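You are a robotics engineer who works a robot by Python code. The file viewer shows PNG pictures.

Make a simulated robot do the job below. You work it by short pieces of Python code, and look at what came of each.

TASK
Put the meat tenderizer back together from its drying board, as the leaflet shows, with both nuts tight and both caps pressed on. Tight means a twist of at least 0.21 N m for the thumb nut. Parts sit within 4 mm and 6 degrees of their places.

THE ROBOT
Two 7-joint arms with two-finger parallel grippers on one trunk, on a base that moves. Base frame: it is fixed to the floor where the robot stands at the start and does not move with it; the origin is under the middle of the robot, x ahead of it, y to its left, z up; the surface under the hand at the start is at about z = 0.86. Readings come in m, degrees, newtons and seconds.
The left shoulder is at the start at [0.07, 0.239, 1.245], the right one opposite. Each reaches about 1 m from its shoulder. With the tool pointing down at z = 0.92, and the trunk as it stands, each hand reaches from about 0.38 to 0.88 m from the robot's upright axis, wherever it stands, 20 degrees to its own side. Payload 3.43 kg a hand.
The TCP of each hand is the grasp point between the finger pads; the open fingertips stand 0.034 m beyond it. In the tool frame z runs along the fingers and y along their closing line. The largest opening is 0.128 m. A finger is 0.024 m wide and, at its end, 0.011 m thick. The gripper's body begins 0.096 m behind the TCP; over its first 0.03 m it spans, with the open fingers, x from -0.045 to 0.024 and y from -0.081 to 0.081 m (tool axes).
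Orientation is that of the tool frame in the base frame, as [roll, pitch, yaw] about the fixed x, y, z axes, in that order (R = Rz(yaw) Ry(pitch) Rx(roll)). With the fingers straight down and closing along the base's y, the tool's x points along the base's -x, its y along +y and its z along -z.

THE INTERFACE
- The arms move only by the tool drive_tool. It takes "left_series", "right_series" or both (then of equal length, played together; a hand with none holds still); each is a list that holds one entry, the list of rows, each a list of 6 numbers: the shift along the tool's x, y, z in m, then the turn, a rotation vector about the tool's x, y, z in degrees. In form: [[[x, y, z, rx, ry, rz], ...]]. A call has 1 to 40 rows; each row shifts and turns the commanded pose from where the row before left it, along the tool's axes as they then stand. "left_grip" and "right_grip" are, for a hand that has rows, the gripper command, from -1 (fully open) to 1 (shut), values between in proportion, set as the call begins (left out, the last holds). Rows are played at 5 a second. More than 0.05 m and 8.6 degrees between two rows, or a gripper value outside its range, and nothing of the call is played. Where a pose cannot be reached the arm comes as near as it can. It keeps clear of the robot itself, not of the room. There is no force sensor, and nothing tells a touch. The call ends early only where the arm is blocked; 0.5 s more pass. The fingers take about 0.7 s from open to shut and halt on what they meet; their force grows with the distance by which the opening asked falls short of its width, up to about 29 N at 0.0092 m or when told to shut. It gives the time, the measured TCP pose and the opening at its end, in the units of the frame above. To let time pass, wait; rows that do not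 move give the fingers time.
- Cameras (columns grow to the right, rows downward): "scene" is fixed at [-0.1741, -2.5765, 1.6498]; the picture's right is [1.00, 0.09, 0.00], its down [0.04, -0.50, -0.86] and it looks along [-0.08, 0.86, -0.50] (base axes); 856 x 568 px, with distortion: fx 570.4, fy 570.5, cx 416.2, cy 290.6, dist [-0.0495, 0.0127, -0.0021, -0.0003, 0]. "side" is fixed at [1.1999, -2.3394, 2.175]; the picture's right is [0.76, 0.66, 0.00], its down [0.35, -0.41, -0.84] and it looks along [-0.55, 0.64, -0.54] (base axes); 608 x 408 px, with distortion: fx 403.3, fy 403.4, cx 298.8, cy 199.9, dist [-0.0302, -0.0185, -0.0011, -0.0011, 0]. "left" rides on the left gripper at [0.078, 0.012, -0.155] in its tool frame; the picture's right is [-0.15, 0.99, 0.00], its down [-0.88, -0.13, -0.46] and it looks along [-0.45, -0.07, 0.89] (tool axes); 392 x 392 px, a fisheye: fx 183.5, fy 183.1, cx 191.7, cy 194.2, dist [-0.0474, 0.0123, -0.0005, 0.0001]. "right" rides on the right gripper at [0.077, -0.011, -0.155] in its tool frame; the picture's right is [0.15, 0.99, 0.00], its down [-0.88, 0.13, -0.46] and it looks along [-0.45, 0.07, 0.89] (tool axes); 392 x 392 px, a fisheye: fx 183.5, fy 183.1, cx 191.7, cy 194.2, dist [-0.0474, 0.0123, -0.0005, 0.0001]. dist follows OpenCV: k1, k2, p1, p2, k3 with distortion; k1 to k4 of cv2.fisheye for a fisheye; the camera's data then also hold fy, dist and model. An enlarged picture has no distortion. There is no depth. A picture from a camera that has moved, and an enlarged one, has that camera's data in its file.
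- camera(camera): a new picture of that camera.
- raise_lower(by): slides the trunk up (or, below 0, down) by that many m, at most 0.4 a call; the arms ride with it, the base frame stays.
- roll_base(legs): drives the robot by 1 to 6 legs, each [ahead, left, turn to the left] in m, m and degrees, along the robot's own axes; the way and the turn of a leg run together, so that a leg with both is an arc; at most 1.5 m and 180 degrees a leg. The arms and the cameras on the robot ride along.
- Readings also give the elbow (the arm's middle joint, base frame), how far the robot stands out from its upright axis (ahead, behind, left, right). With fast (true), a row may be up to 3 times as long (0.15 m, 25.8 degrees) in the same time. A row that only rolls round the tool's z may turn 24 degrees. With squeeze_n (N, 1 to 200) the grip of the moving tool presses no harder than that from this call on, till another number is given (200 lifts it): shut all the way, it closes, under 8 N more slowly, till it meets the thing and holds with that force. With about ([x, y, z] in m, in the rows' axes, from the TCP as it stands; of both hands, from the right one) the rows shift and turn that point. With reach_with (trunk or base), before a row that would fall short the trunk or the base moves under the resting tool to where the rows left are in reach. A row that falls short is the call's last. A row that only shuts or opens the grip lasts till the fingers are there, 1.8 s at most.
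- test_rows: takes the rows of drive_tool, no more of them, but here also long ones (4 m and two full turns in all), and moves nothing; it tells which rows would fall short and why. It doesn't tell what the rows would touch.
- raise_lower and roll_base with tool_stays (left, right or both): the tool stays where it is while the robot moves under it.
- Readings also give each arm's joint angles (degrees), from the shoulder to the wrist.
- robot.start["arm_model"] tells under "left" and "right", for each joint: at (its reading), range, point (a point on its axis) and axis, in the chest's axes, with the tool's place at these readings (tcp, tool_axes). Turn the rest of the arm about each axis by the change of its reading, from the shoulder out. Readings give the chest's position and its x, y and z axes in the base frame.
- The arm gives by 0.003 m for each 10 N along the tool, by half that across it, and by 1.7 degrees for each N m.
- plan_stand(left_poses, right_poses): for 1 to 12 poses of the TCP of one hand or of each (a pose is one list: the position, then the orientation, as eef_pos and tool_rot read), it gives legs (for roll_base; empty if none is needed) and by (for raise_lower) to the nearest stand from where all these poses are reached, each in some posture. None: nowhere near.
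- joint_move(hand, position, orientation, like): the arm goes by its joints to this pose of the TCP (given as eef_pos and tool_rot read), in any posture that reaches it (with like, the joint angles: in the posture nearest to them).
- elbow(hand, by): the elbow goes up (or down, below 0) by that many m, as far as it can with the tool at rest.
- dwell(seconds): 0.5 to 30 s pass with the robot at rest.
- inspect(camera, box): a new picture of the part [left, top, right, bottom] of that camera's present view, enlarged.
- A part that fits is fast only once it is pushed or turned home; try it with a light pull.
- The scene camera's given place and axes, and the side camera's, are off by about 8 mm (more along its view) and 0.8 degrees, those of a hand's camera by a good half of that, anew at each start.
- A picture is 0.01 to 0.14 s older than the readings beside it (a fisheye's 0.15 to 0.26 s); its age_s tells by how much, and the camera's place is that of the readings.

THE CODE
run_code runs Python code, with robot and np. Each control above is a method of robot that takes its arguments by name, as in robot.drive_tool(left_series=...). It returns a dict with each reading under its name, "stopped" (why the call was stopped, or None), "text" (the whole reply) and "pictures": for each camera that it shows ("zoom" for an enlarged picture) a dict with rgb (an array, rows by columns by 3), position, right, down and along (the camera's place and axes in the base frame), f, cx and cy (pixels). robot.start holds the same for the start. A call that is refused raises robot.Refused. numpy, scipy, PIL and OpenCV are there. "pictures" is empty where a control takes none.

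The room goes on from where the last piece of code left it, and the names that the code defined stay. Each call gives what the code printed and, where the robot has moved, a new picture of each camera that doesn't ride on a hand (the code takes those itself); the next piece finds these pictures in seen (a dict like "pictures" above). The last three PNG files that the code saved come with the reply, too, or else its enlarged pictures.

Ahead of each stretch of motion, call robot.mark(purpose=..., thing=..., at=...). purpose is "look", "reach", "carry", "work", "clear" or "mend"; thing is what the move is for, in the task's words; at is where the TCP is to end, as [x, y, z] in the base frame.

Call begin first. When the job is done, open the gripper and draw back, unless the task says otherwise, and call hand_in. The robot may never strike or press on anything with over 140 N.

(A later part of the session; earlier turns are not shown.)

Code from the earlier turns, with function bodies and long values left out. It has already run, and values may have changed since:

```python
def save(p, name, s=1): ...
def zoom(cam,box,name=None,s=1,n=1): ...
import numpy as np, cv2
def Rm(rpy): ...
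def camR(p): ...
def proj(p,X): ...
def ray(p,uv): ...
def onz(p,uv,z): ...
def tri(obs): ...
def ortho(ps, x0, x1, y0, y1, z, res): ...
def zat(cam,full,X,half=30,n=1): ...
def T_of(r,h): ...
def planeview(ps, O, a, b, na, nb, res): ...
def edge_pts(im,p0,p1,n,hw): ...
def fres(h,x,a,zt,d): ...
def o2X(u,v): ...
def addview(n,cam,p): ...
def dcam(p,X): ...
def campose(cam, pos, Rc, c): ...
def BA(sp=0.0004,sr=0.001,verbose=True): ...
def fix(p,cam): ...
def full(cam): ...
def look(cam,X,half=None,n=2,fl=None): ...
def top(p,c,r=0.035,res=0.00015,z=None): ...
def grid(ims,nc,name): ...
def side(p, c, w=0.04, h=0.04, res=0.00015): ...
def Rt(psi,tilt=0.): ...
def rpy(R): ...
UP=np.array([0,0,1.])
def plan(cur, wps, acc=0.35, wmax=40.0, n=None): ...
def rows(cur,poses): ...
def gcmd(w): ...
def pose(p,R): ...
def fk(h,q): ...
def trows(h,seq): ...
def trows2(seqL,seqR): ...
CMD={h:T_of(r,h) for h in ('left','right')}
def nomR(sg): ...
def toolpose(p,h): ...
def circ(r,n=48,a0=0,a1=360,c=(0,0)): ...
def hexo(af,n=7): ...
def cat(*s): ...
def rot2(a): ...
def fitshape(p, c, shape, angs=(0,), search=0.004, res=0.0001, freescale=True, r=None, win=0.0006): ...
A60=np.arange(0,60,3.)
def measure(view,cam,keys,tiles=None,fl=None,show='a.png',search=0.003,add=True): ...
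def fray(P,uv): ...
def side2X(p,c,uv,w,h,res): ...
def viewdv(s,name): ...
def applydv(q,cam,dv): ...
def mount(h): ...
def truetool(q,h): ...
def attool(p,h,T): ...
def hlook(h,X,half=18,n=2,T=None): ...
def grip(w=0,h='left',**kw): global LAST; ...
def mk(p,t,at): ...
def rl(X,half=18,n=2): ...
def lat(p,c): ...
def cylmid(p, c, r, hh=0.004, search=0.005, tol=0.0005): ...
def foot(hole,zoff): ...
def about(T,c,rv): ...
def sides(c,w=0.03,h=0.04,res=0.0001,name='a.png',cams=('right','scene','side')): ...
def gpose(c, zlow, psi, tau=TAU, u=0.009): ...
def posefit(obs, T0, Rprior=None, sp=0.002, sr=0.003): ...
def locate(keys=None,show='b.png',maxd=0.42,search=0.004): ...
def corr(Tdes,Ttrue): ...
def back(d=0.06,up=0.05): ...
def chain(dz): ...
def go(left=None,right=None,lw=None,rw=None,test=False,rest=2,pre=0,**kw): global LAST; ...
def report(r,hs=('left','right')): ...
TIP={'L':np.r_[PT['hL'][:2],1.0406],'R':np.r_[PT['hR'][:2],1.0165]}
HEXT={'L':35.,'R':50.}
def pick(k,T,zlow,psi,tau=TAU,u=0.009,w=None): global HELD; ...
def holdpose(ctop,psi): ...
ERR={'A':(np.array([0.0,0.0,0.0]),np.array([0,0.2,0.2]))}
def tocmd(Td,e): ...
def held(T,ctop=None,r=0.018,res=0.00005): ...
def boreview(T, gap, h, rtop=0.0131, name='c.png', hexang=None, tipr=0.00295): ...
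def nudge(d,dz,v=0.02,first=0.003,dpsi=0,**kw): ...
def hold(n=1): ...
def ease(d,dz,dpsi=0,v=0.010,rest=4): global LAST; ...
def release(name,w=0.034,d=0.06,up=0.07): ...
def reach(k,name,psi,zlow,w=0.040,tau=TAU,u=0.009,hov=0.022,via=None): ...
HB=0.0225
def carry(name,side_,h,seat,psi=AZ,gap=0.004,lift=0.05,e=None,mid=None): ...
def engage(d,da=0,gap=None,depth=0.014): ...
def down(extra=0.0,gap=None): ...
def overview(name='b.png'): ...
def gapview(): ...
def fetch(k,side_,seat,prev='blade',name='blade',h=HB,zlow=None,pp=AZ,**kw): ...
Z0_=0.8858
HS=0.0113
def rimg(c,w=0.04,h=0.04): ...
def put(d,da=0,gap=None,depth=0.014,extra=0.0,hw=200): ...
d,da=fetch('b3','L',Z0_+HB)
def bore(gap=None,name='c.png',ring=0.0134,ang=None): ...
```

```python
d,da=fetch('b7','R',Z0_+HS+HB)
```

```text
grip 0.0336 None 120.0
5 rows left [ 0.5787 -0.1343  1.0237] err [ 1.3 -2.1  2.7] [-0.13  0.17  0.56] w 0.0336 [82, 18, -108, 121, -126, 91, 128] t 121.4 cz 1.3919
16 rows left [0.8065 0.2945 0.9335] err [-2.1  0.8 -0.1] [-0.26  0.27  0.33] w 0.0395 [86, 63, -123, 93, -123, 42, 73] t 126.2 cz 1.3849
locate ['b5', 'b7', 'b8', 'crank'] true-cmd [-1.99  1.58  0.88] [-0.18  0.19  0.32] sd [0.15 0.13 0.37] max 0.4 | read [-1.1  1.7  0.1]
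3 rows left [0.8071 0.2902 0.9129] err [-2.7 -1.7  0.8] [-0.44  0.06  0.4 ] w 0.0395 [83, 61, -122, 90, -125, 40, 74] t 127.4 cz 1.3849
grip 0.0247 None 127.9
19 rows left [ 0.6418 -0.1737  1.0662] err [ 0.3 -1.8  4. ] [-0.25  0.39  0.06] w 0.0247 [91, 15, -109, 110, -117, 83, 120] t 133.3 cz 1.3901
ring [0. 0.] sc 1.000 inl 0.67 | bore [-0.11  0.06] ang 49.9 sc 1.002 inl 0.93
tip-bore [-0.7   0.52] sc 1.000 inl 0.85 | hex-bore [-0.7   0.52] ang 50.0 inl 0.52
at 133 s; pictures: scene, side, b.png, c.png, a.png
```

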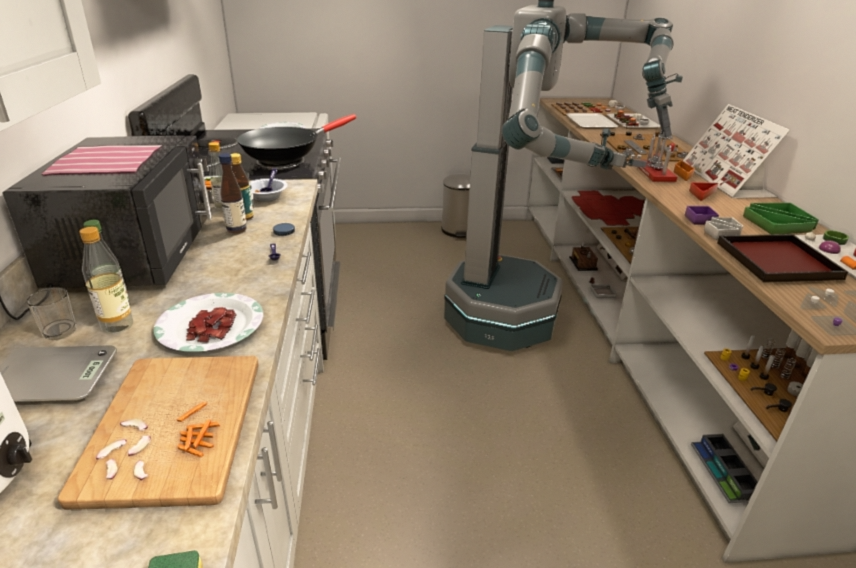

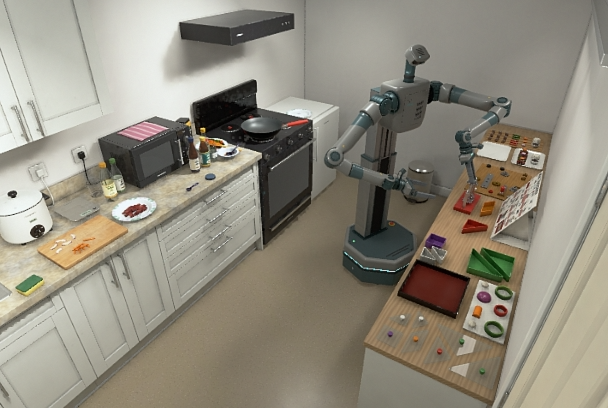

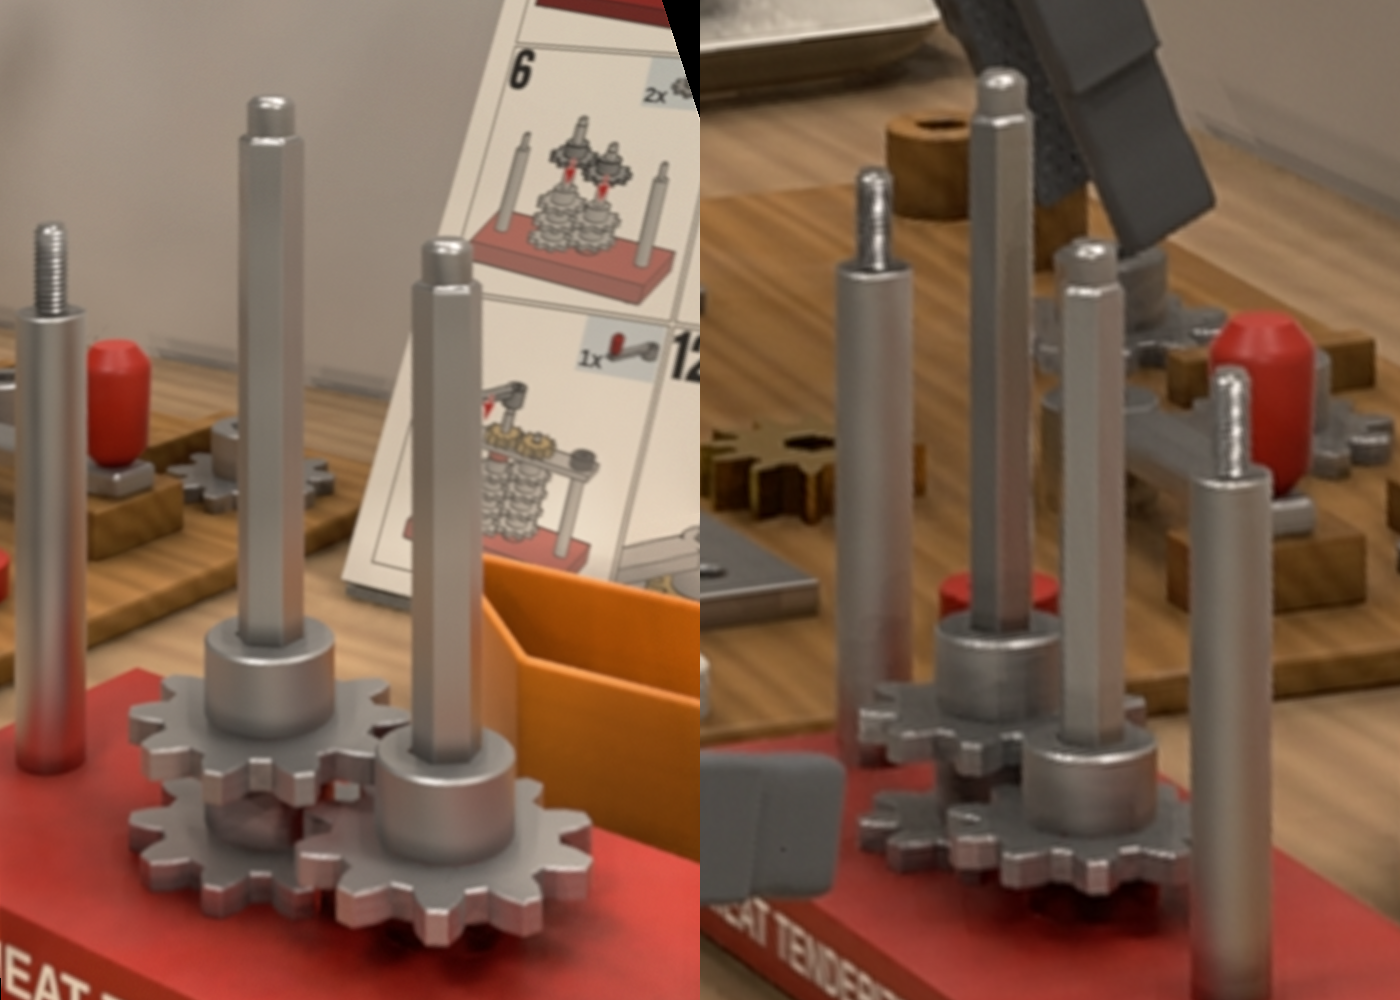

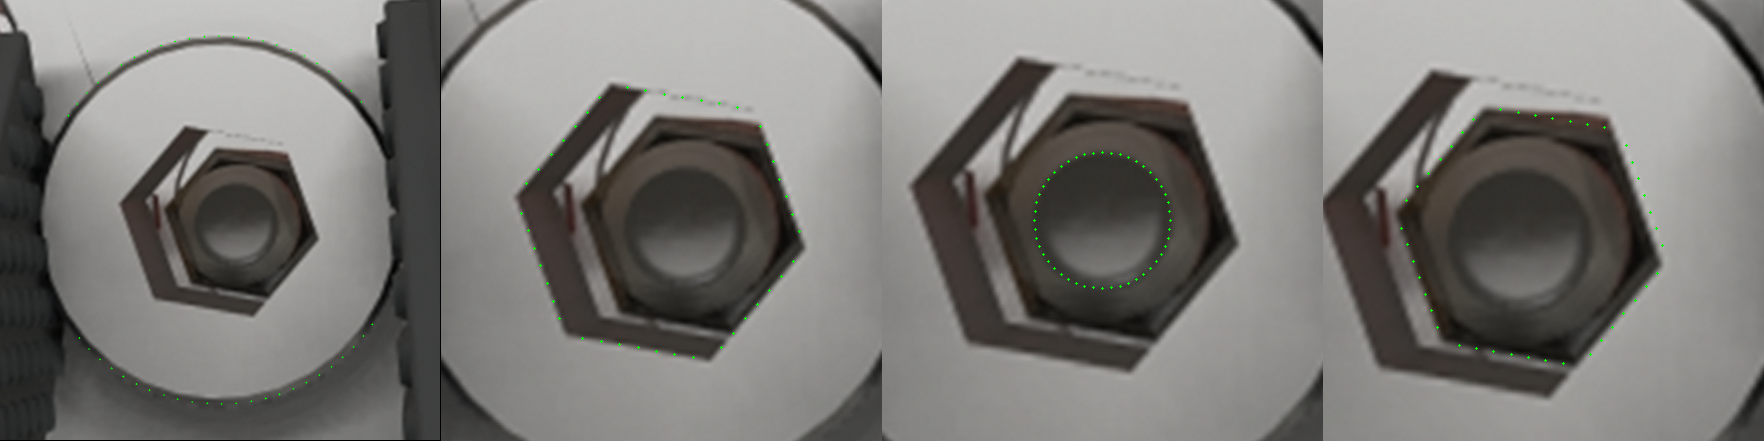

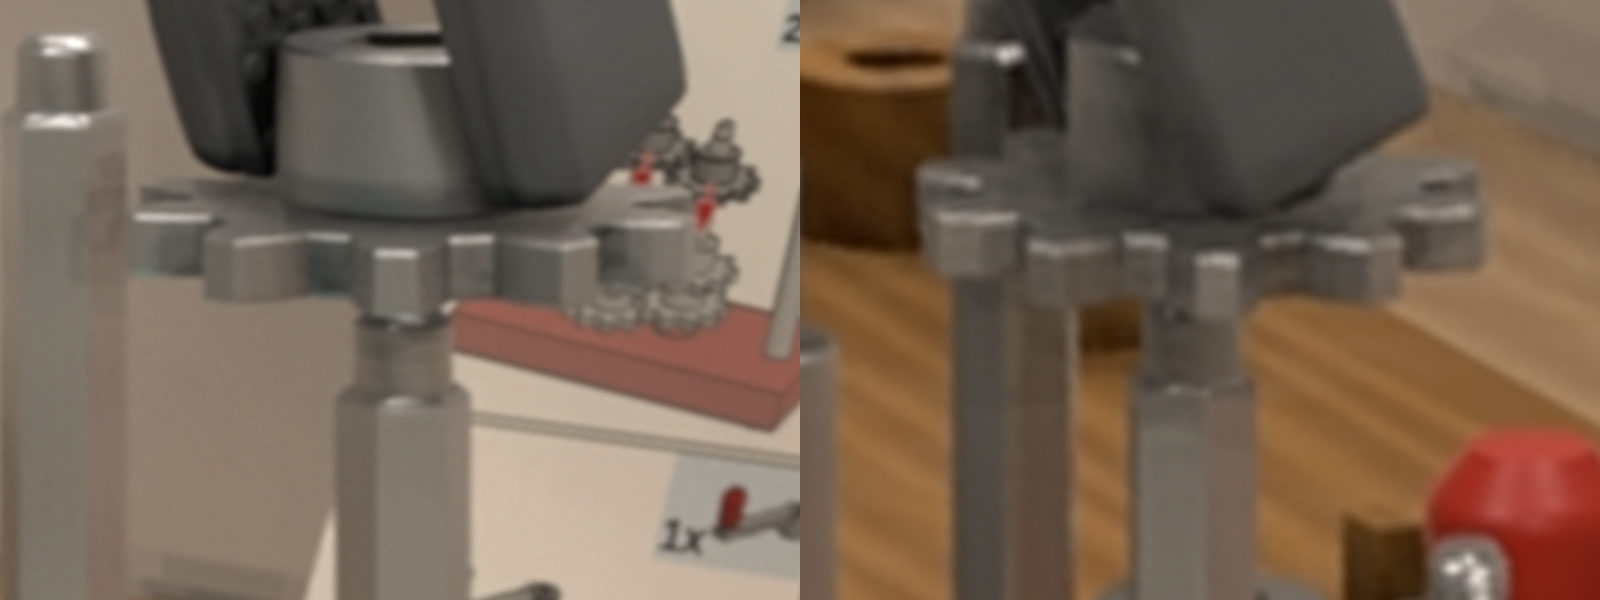

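```python
put(d,0,0.0045)
```

```text
left [ 0.6408 -0.1713  1.0459] err [0.  0.  2.2] [-0.25  0.39  0.16] w 0.0247 [89, 15, -110, 110, -119, 82, 120] t 135.6 cz 1.3901
sank 18.9 of 18.5 mm, match 0.90
7 rows left [ 0.6419 -0.1722  0.963 ] err [ 1.1 -0.9  1.4] [-0.25  0.39  0.06] w 0.0247 [82, 14, -114, 104, -127, 78, 121] t 137.7 cz 1.3901
at 138 s; pictures: scene, side, a.png
```

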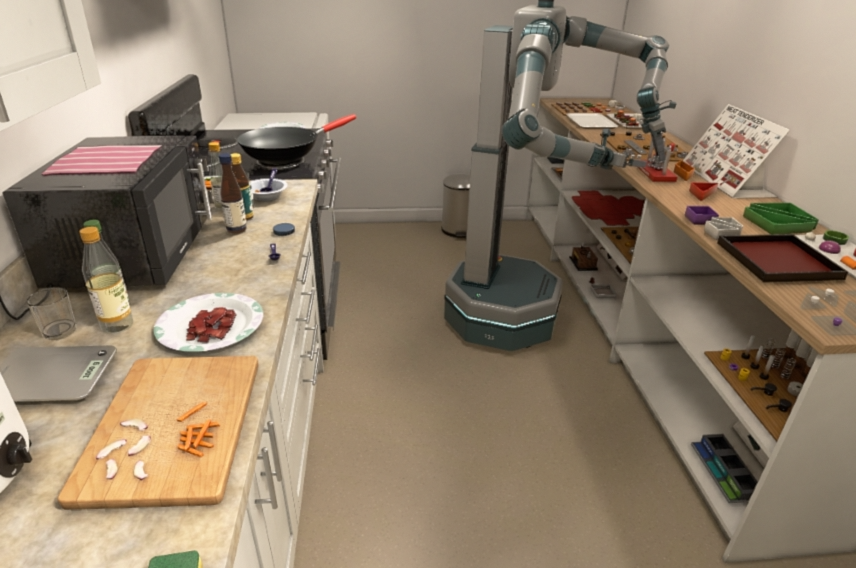

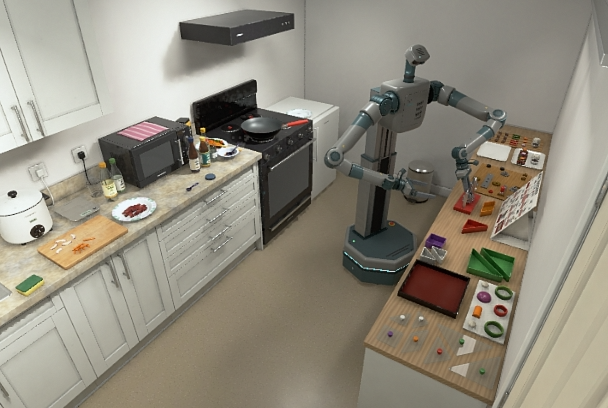

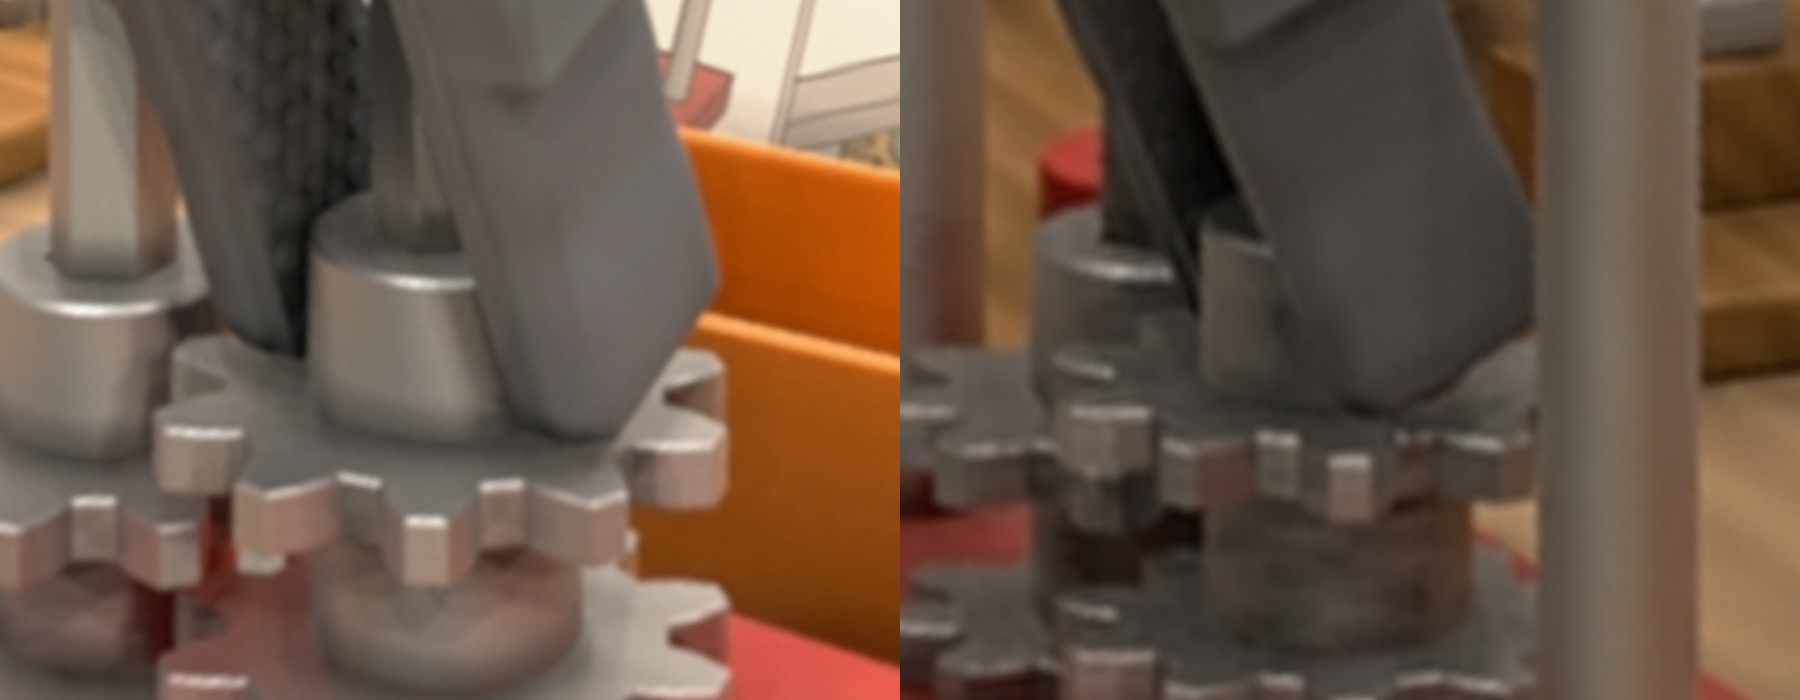

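```python
PB=0.022; HS=0.011; ZL0=0.8856; ZR0=0.8848+HS
d,da=fetch('b8','L',ZL0+2*PB)
```

```text
grip 0.0342 None 138.3
5 rows left [ 0.5815 -0.1767  1.0347] err [ 0.5 -0.3  3.1] [-0.16  0.4   0.1 ] w 0.0342 [86, 12, -110, 116, -122, 87, 129] t 139.9 cz 1.3959
15 rows left [0.8311 0.0825 0.935 ] err [-0.9  1.6  1.4] [-0.18  0.4   0.47] w 0.0401 [84, 41, -121, 89, -124, 48, 84] t 143.8 cz 1.395
locate ['b5', 'b8'] true-cmd [-0.99  1.05  2.07] [-0.22  0.24  0.42] sd [0.15 0.16 0.49] max 0.1 | read [-1.3  1.4  0.3]
3 rows left [0.8309 0.0813 0.9116] err [-1.3  1.7  0.7] [-0.31  0.24  0.18] w 0.0401 [83, 39, -122, 87, -125, 46, 85] t 145.6 cz 1.3933
grip 0.0257 None 146.2
14 rows left [ 0.6385 -0.129   1.0879] err [ 1.  -2.   2.4] [-0.06  0.38  0.3 ] w 0.0257 [96, 21, -112, 117, -116, 81, 122] t 150.6 cz 1.3921
ring [0.01 0.14] sc 1.003 inl 0.96 | bore [0.   0.18] ang 35.3 sc 1.004 inl 0.98
tip-bore [-0.5  -0.32] sc 1.000 inl 0.81 | hex-bore [-0.5  -0.32] ang 35.0 inl 0.62
at 151 s; pictures: scene, side, b.png, c.png, a.png
```

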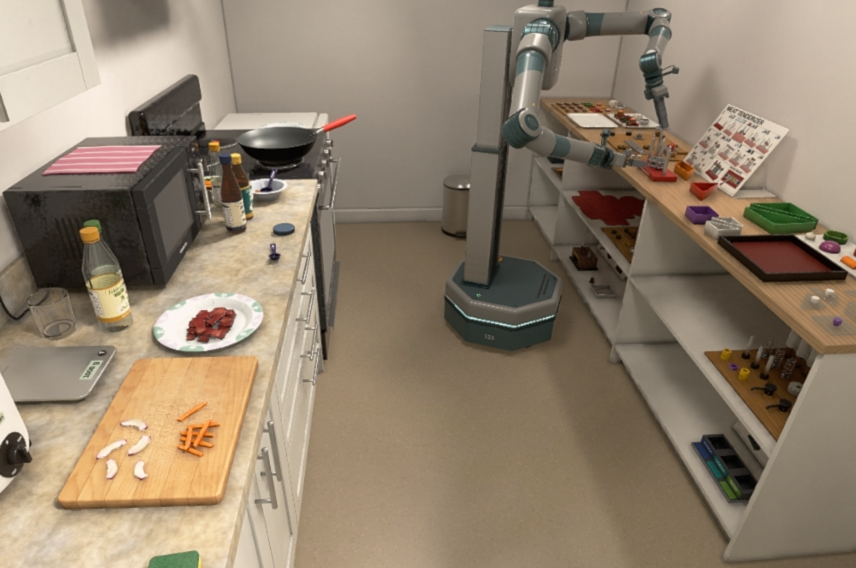

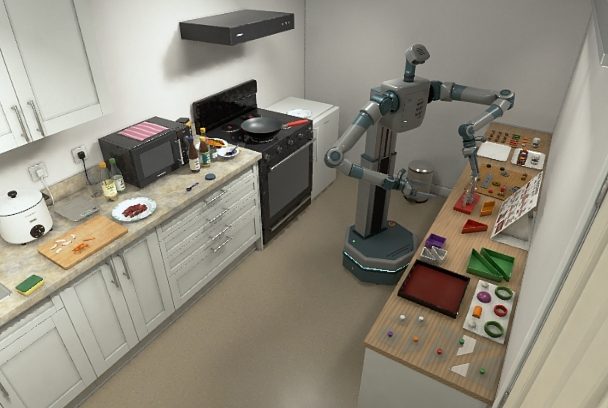

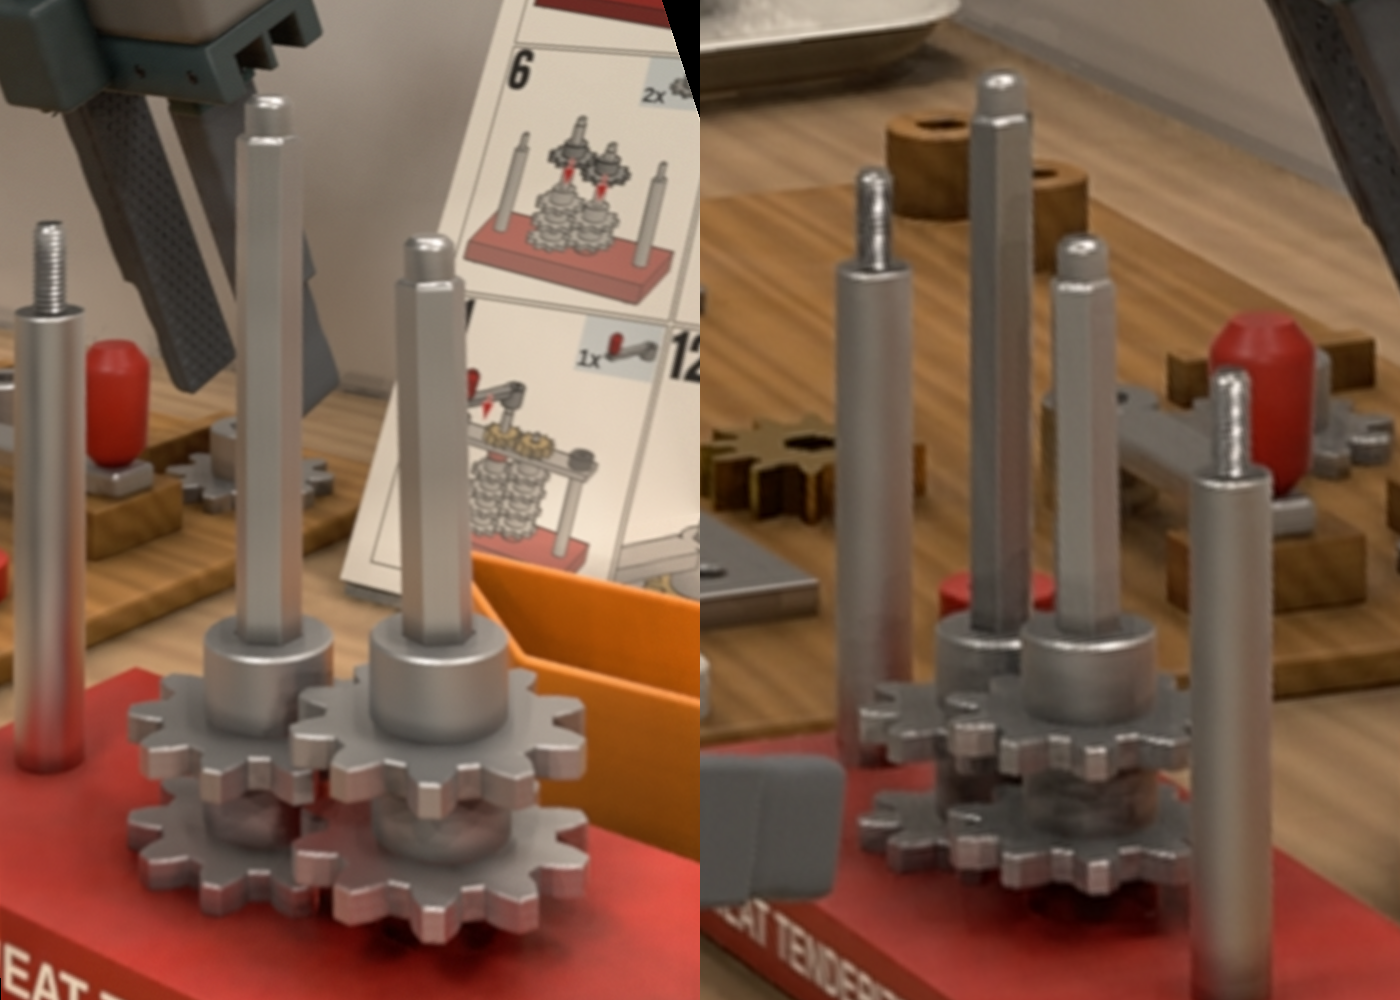

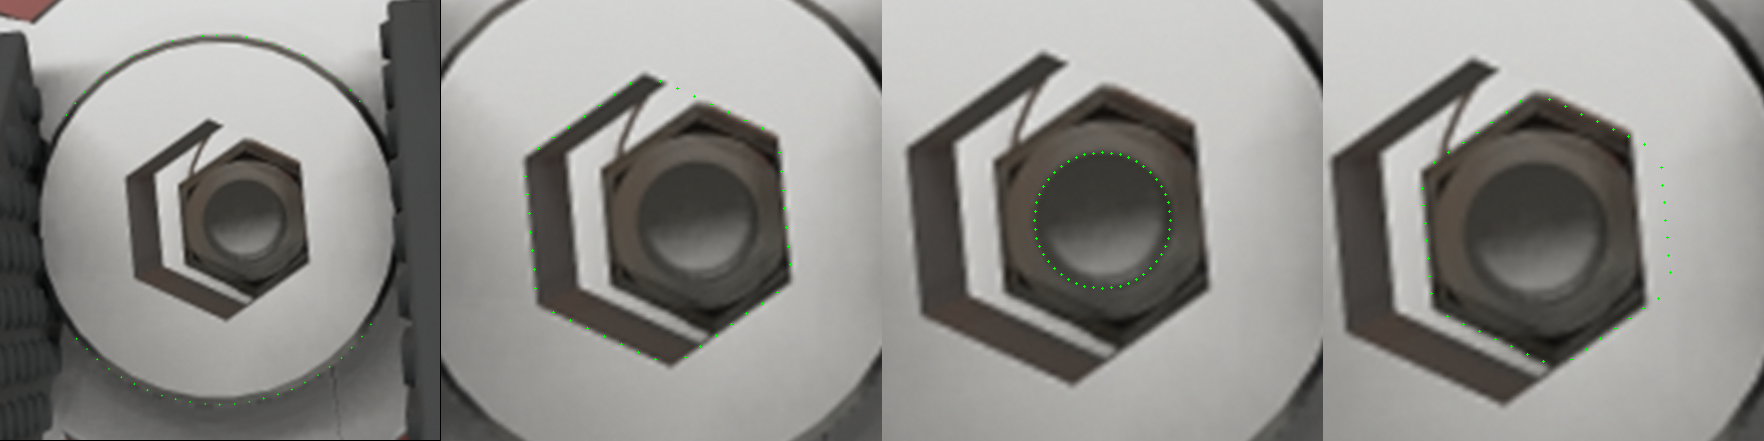

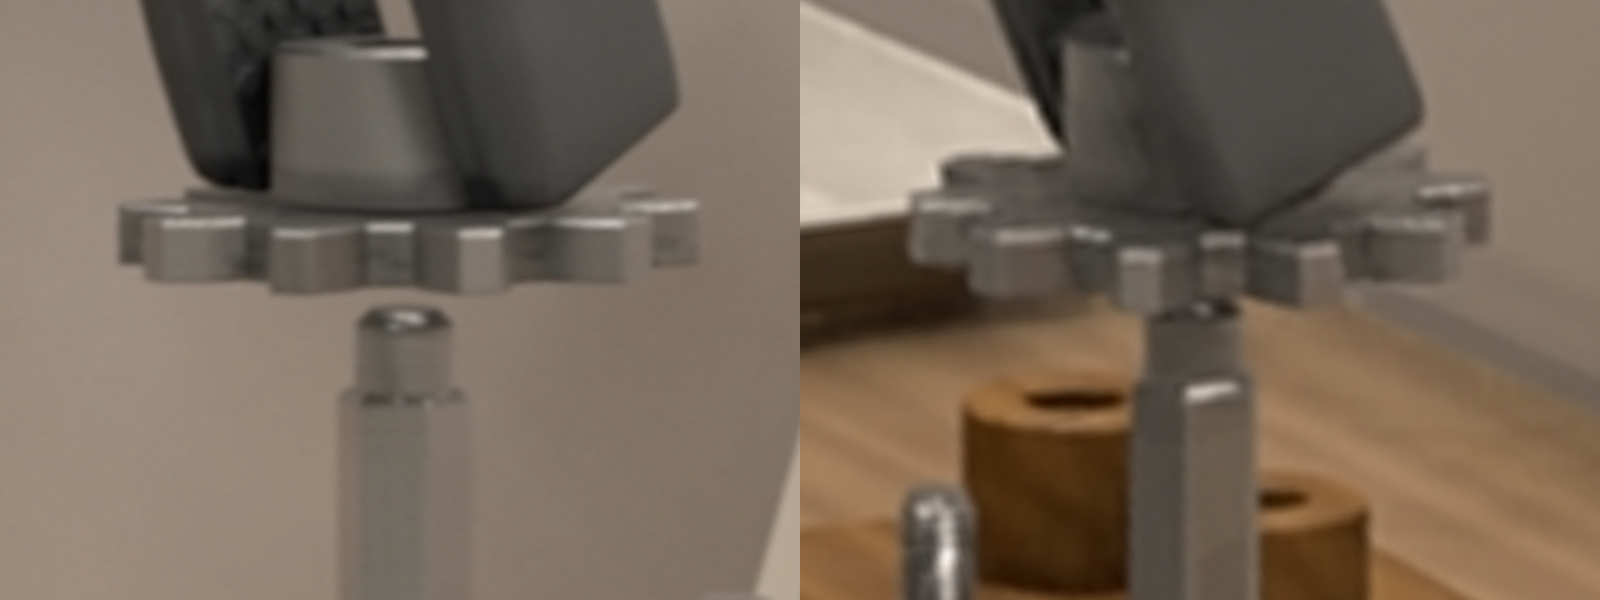

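```python
put(d,0,0.0045)
```

```text
left [ 0.6385 -0.129   1.0692] err [ 1.5 -1.7  2.2] [-0.06  0.38  0.4 ] w 0.0257 [94, 20, -113, 117, -118, 80, 122] t 152.9 cz 1.3921
sank 19.1 of 18.5 mm, match 0.92
8 rows left [ 0.6372 -0.1291  0.9719] err [ 0.2 -1.8  1.1] [-0.06  0.38  0.4 ] w 0.0257 [85, 18, -118, 111, -128, 76, 124] t 155.2 cz 1.3969
at 155 s; pictures: scene, side, a.png
```

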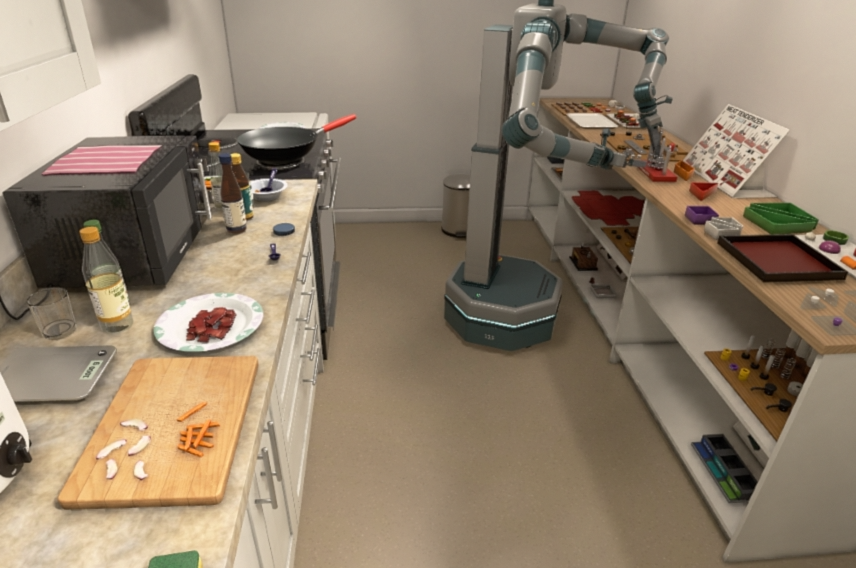

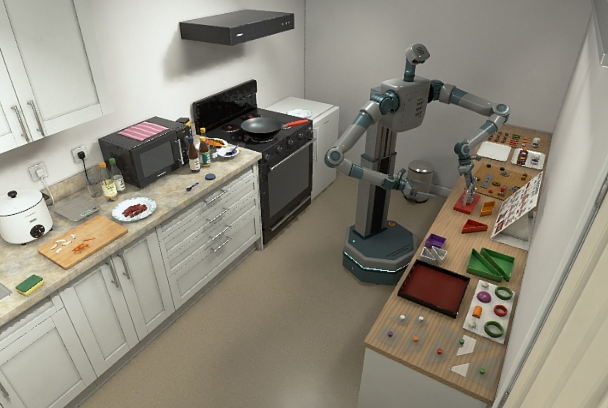

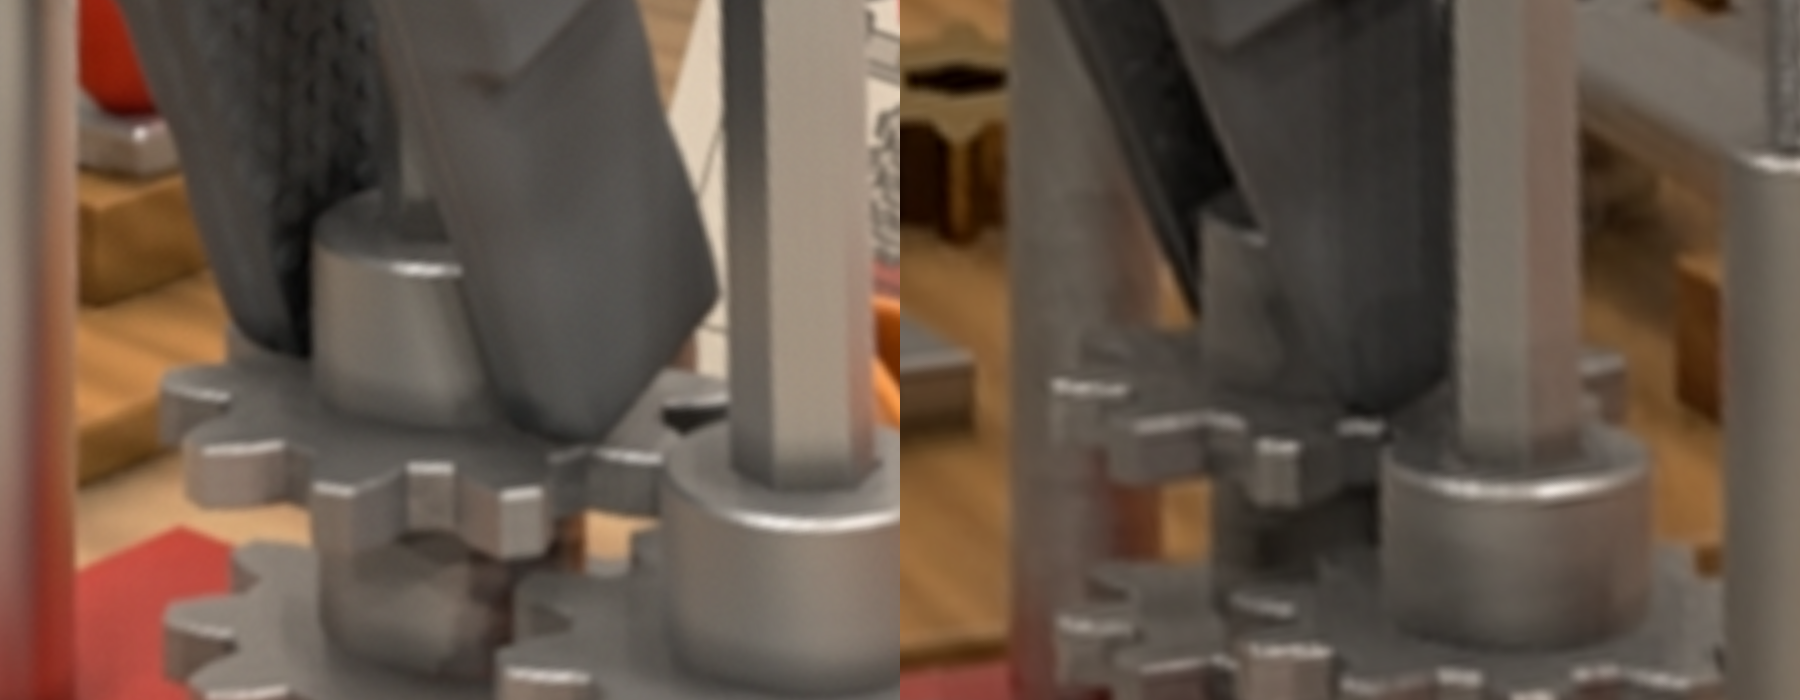

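```python
TIP0={k:v.copy() for k,v in TIP.items()}
def tipnow(s_,show=False):
    A=[];b=[];c=TIP0[s_]
    for p,ref in ((rl(c-UP*0.02,22),0),(look('scene',c,n=5),0)):
        m,dd=cylmid(p,c-UP*0.0055,0.005,hh=0.002,search=0.007)
        A.append(lat(p,c)[:2]);b.append(m)
    print(s_,'lat',(np.array(b)*1e3).round(2));return np.array(A),np.array(b)
def down(extra=0.0,gap=None):
    gap=HELD['gap'] if gap is None else gap;s_=HELD['side'];dz=TIP[s_][2]+gap-HELD['seat']-0.0008+extra;p,Q=CMD['left']
    p=p+np.r_[(TIP0[s_]-TIP[s_])[:2],0];TIP[s_]=TIP0[s_].copy()
    go(left=[(p-UP*min(0.012,dz/3),Q,0.04),(p-UP*(dz-0.012),Q,0.08),(p-UP*dz,Q,0.03)] if dz>0.03 else [(p-UP*dz,Q,0.03)],rest=3)
    c=np.r_[TIP[s_][:2],HELD['seat']+0.01];sides(c,0.045,0.035,0.0001,cams=('right','scene'))
TIP['R']=TIP0['R']+[-0.0006,0.0034,0]
ERR['R']=(np.array([0.0008,-0.0016,0.0028]),np.array([-0.2,0.35,0.1]))
d,da=fetch('b5','R',ZR0+2*PB)
```

```text
grip 0.0335 None 155.8
5 rows left [ 0.5789 -0.1345  1.0446] err [ 1.7 -2.1  3.8] [0.02 0.49 0.34] w 0.0335 [89, 17, -114, 122, -122, 85, 132] t 157.9 cz 1.401
15 rows left [0.8113 0.1932 0.9328] err [-0.9  0.1 -0.8] [-0.09  0.4   0.31] w 0.0397 [84, 55, -120, 94, -126, 45, 76] t 161.8 cz 1.3906
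locate ['b5'] true-cmd [-1.7   0.51  0.04] [-0.1   0.21  0.22] sd [0.16 0.2  2.  ] max 0.0 | read [-1.9  0.5  0.2]
3 rows left [0.8115 0.1927 0.9138] err [-1.6  0.3  0.9] [-0.28  0.21  0.24] w 0.0397 [81, 53, -120, 92, -128, 43, 78] t 162.8 cz 1.3939
grip 0.025 None 163.4
18 rows left [ 0.6413 -0.1691  1.0642] err [ 0.8 -1.   2.5] [-0.29  0.34  0.26] w 0.025 [90, 16, -108, 111, -118, 83, 120] t 168.1 cz 1.398
ring [0. 0.] sc 1.000 inl 0.81 | bore [0.01 0.02] ang 49.7 sc 0.996 inl 0.98
tip-bore [ 0.11 -1.68] sc 0.993 inl 0.79 | hex-bore [-0.02 -1.58] ang 45.7 inl 0.26
at 168 s; pictures: scene, side, b.png, c.png, a.png
```

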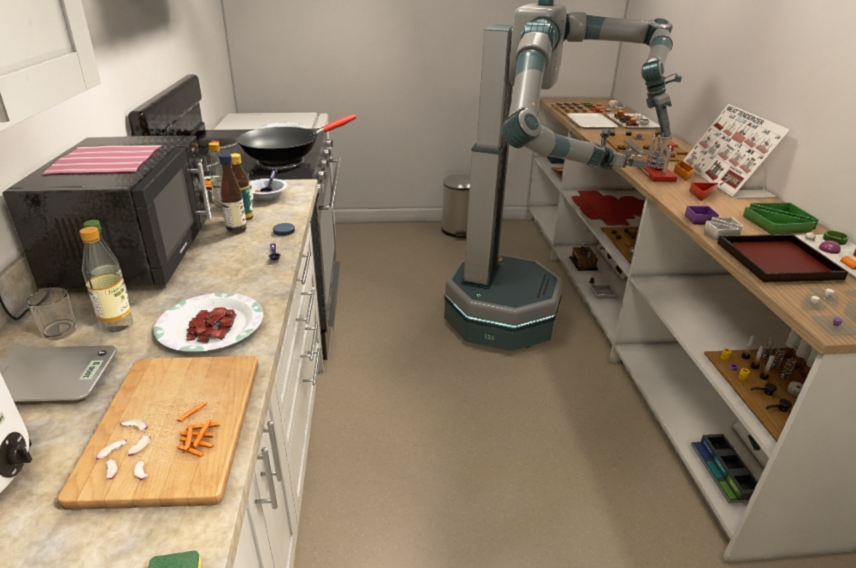

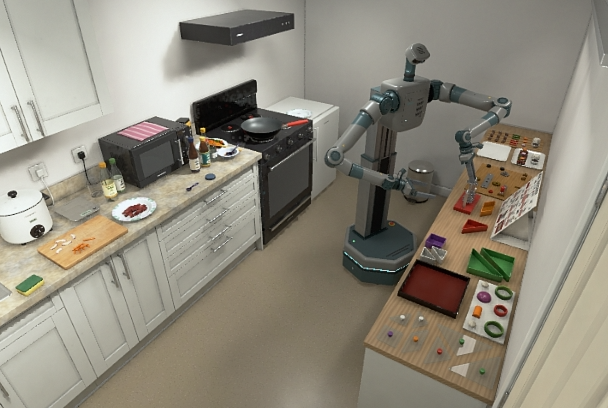

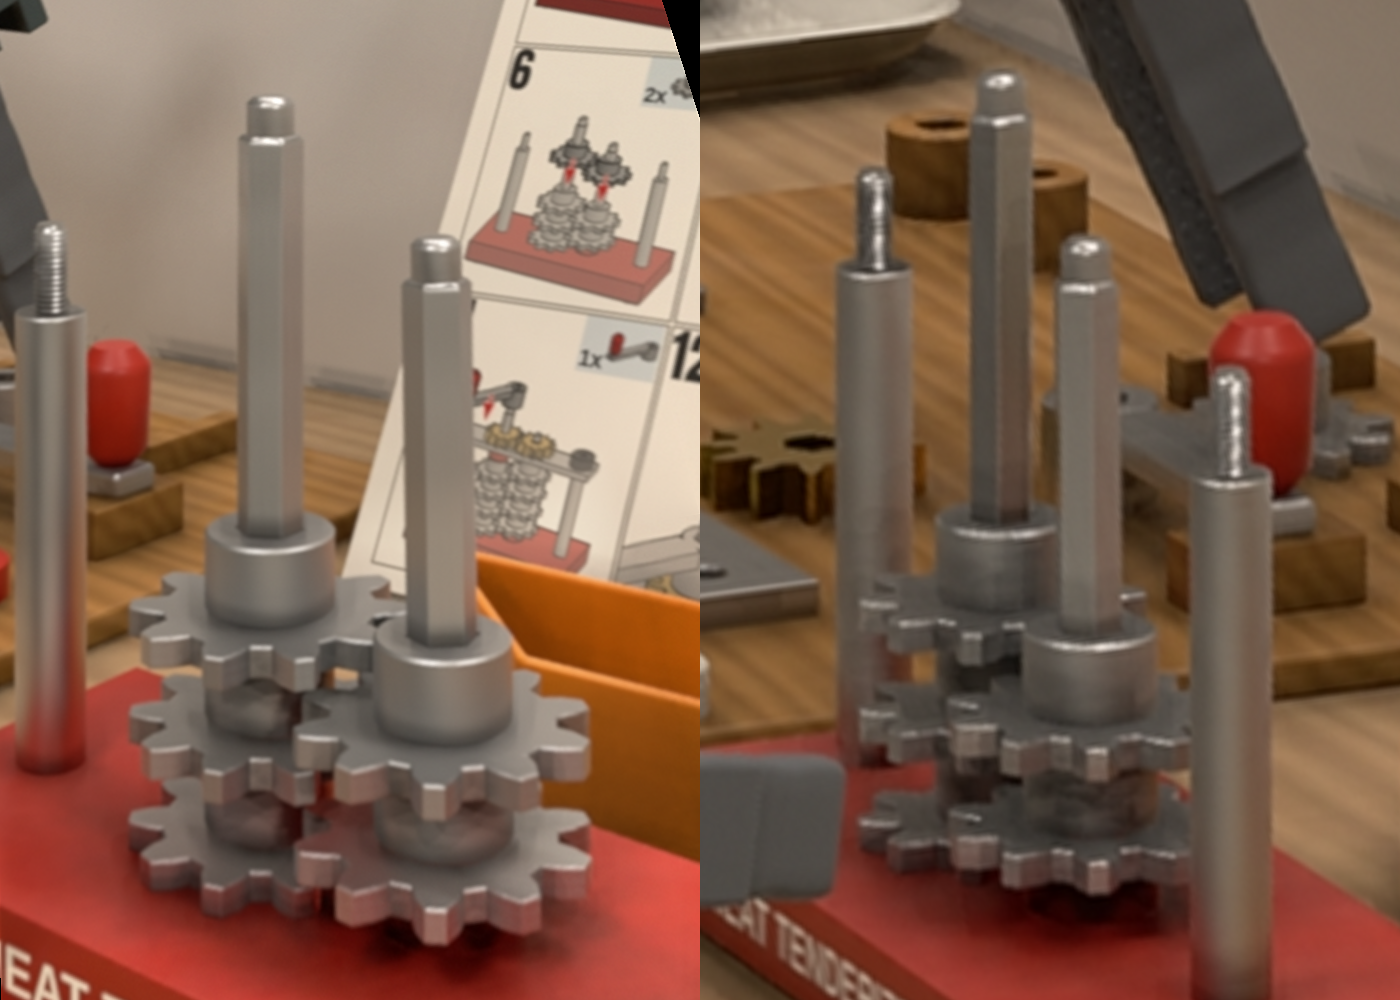

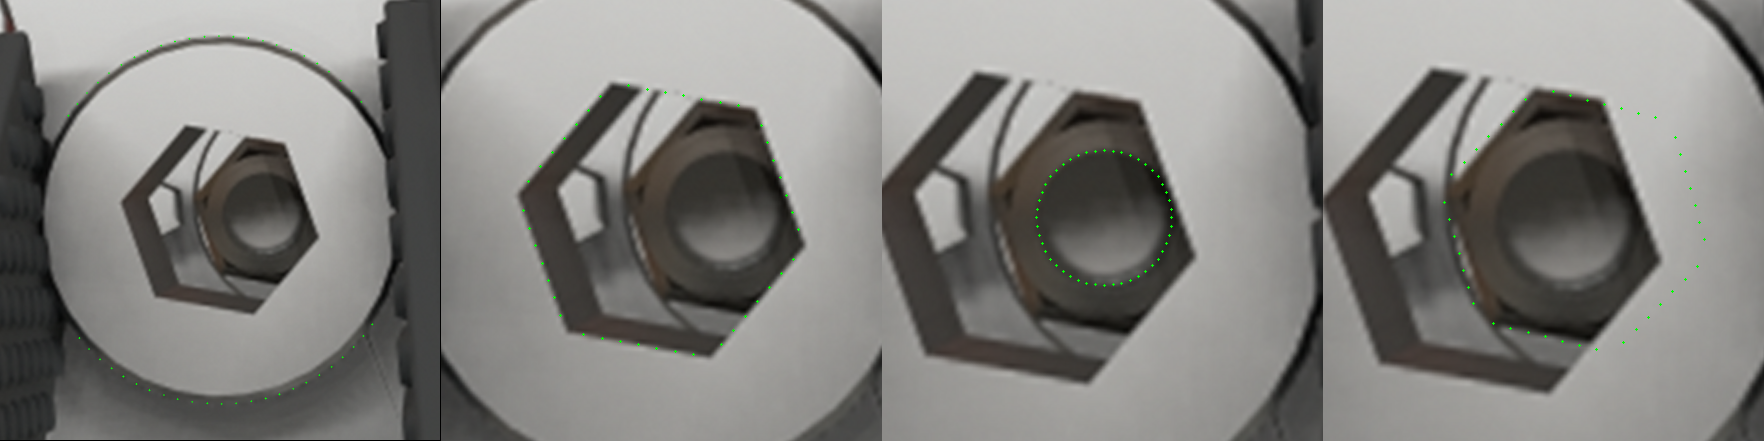

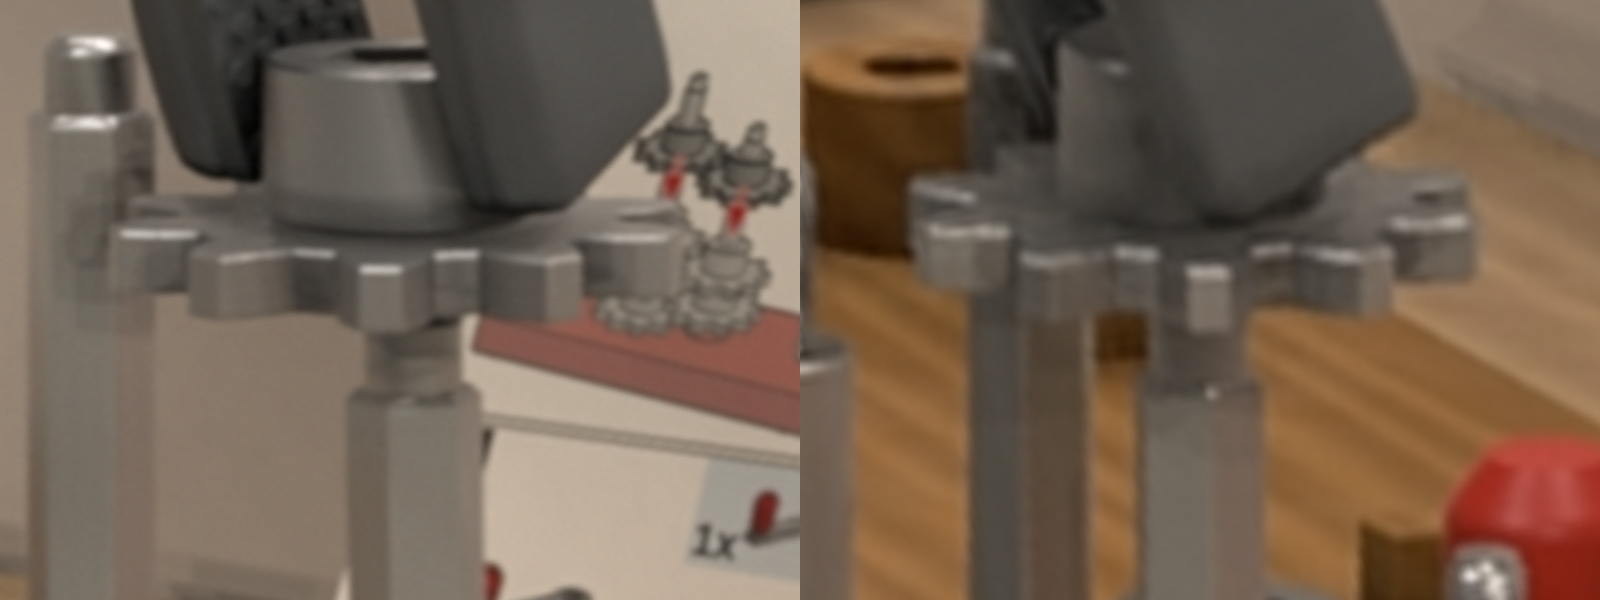

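```python
TIP['R']=TIP0['R']+[-0.0004,0.0021,0]
put(np.array([0.00015,-0.00175]),0,0.003)
```

```text
left [ 0.6426 -0.1702  1.0475] err [ 2.  -0.4  2.8] [-0.37  0.23  0.32] w 0.025 [90, 15, -110, 110, -119, 82, 121] t 170.4 cz 1.3881
sank 16.7 of 17.0 mm, match 0.91
7 rows left [ 0.6424 -0.1742  0.9854] err [ 1.4 -2.3  2.6] [-0.29  0.34  0.26] w 0.025 [85, 14, -113, 106, -124, 79, 122] t 172.7 cz 1.3886
at 173 s; pictures: scene, side, a.png
```

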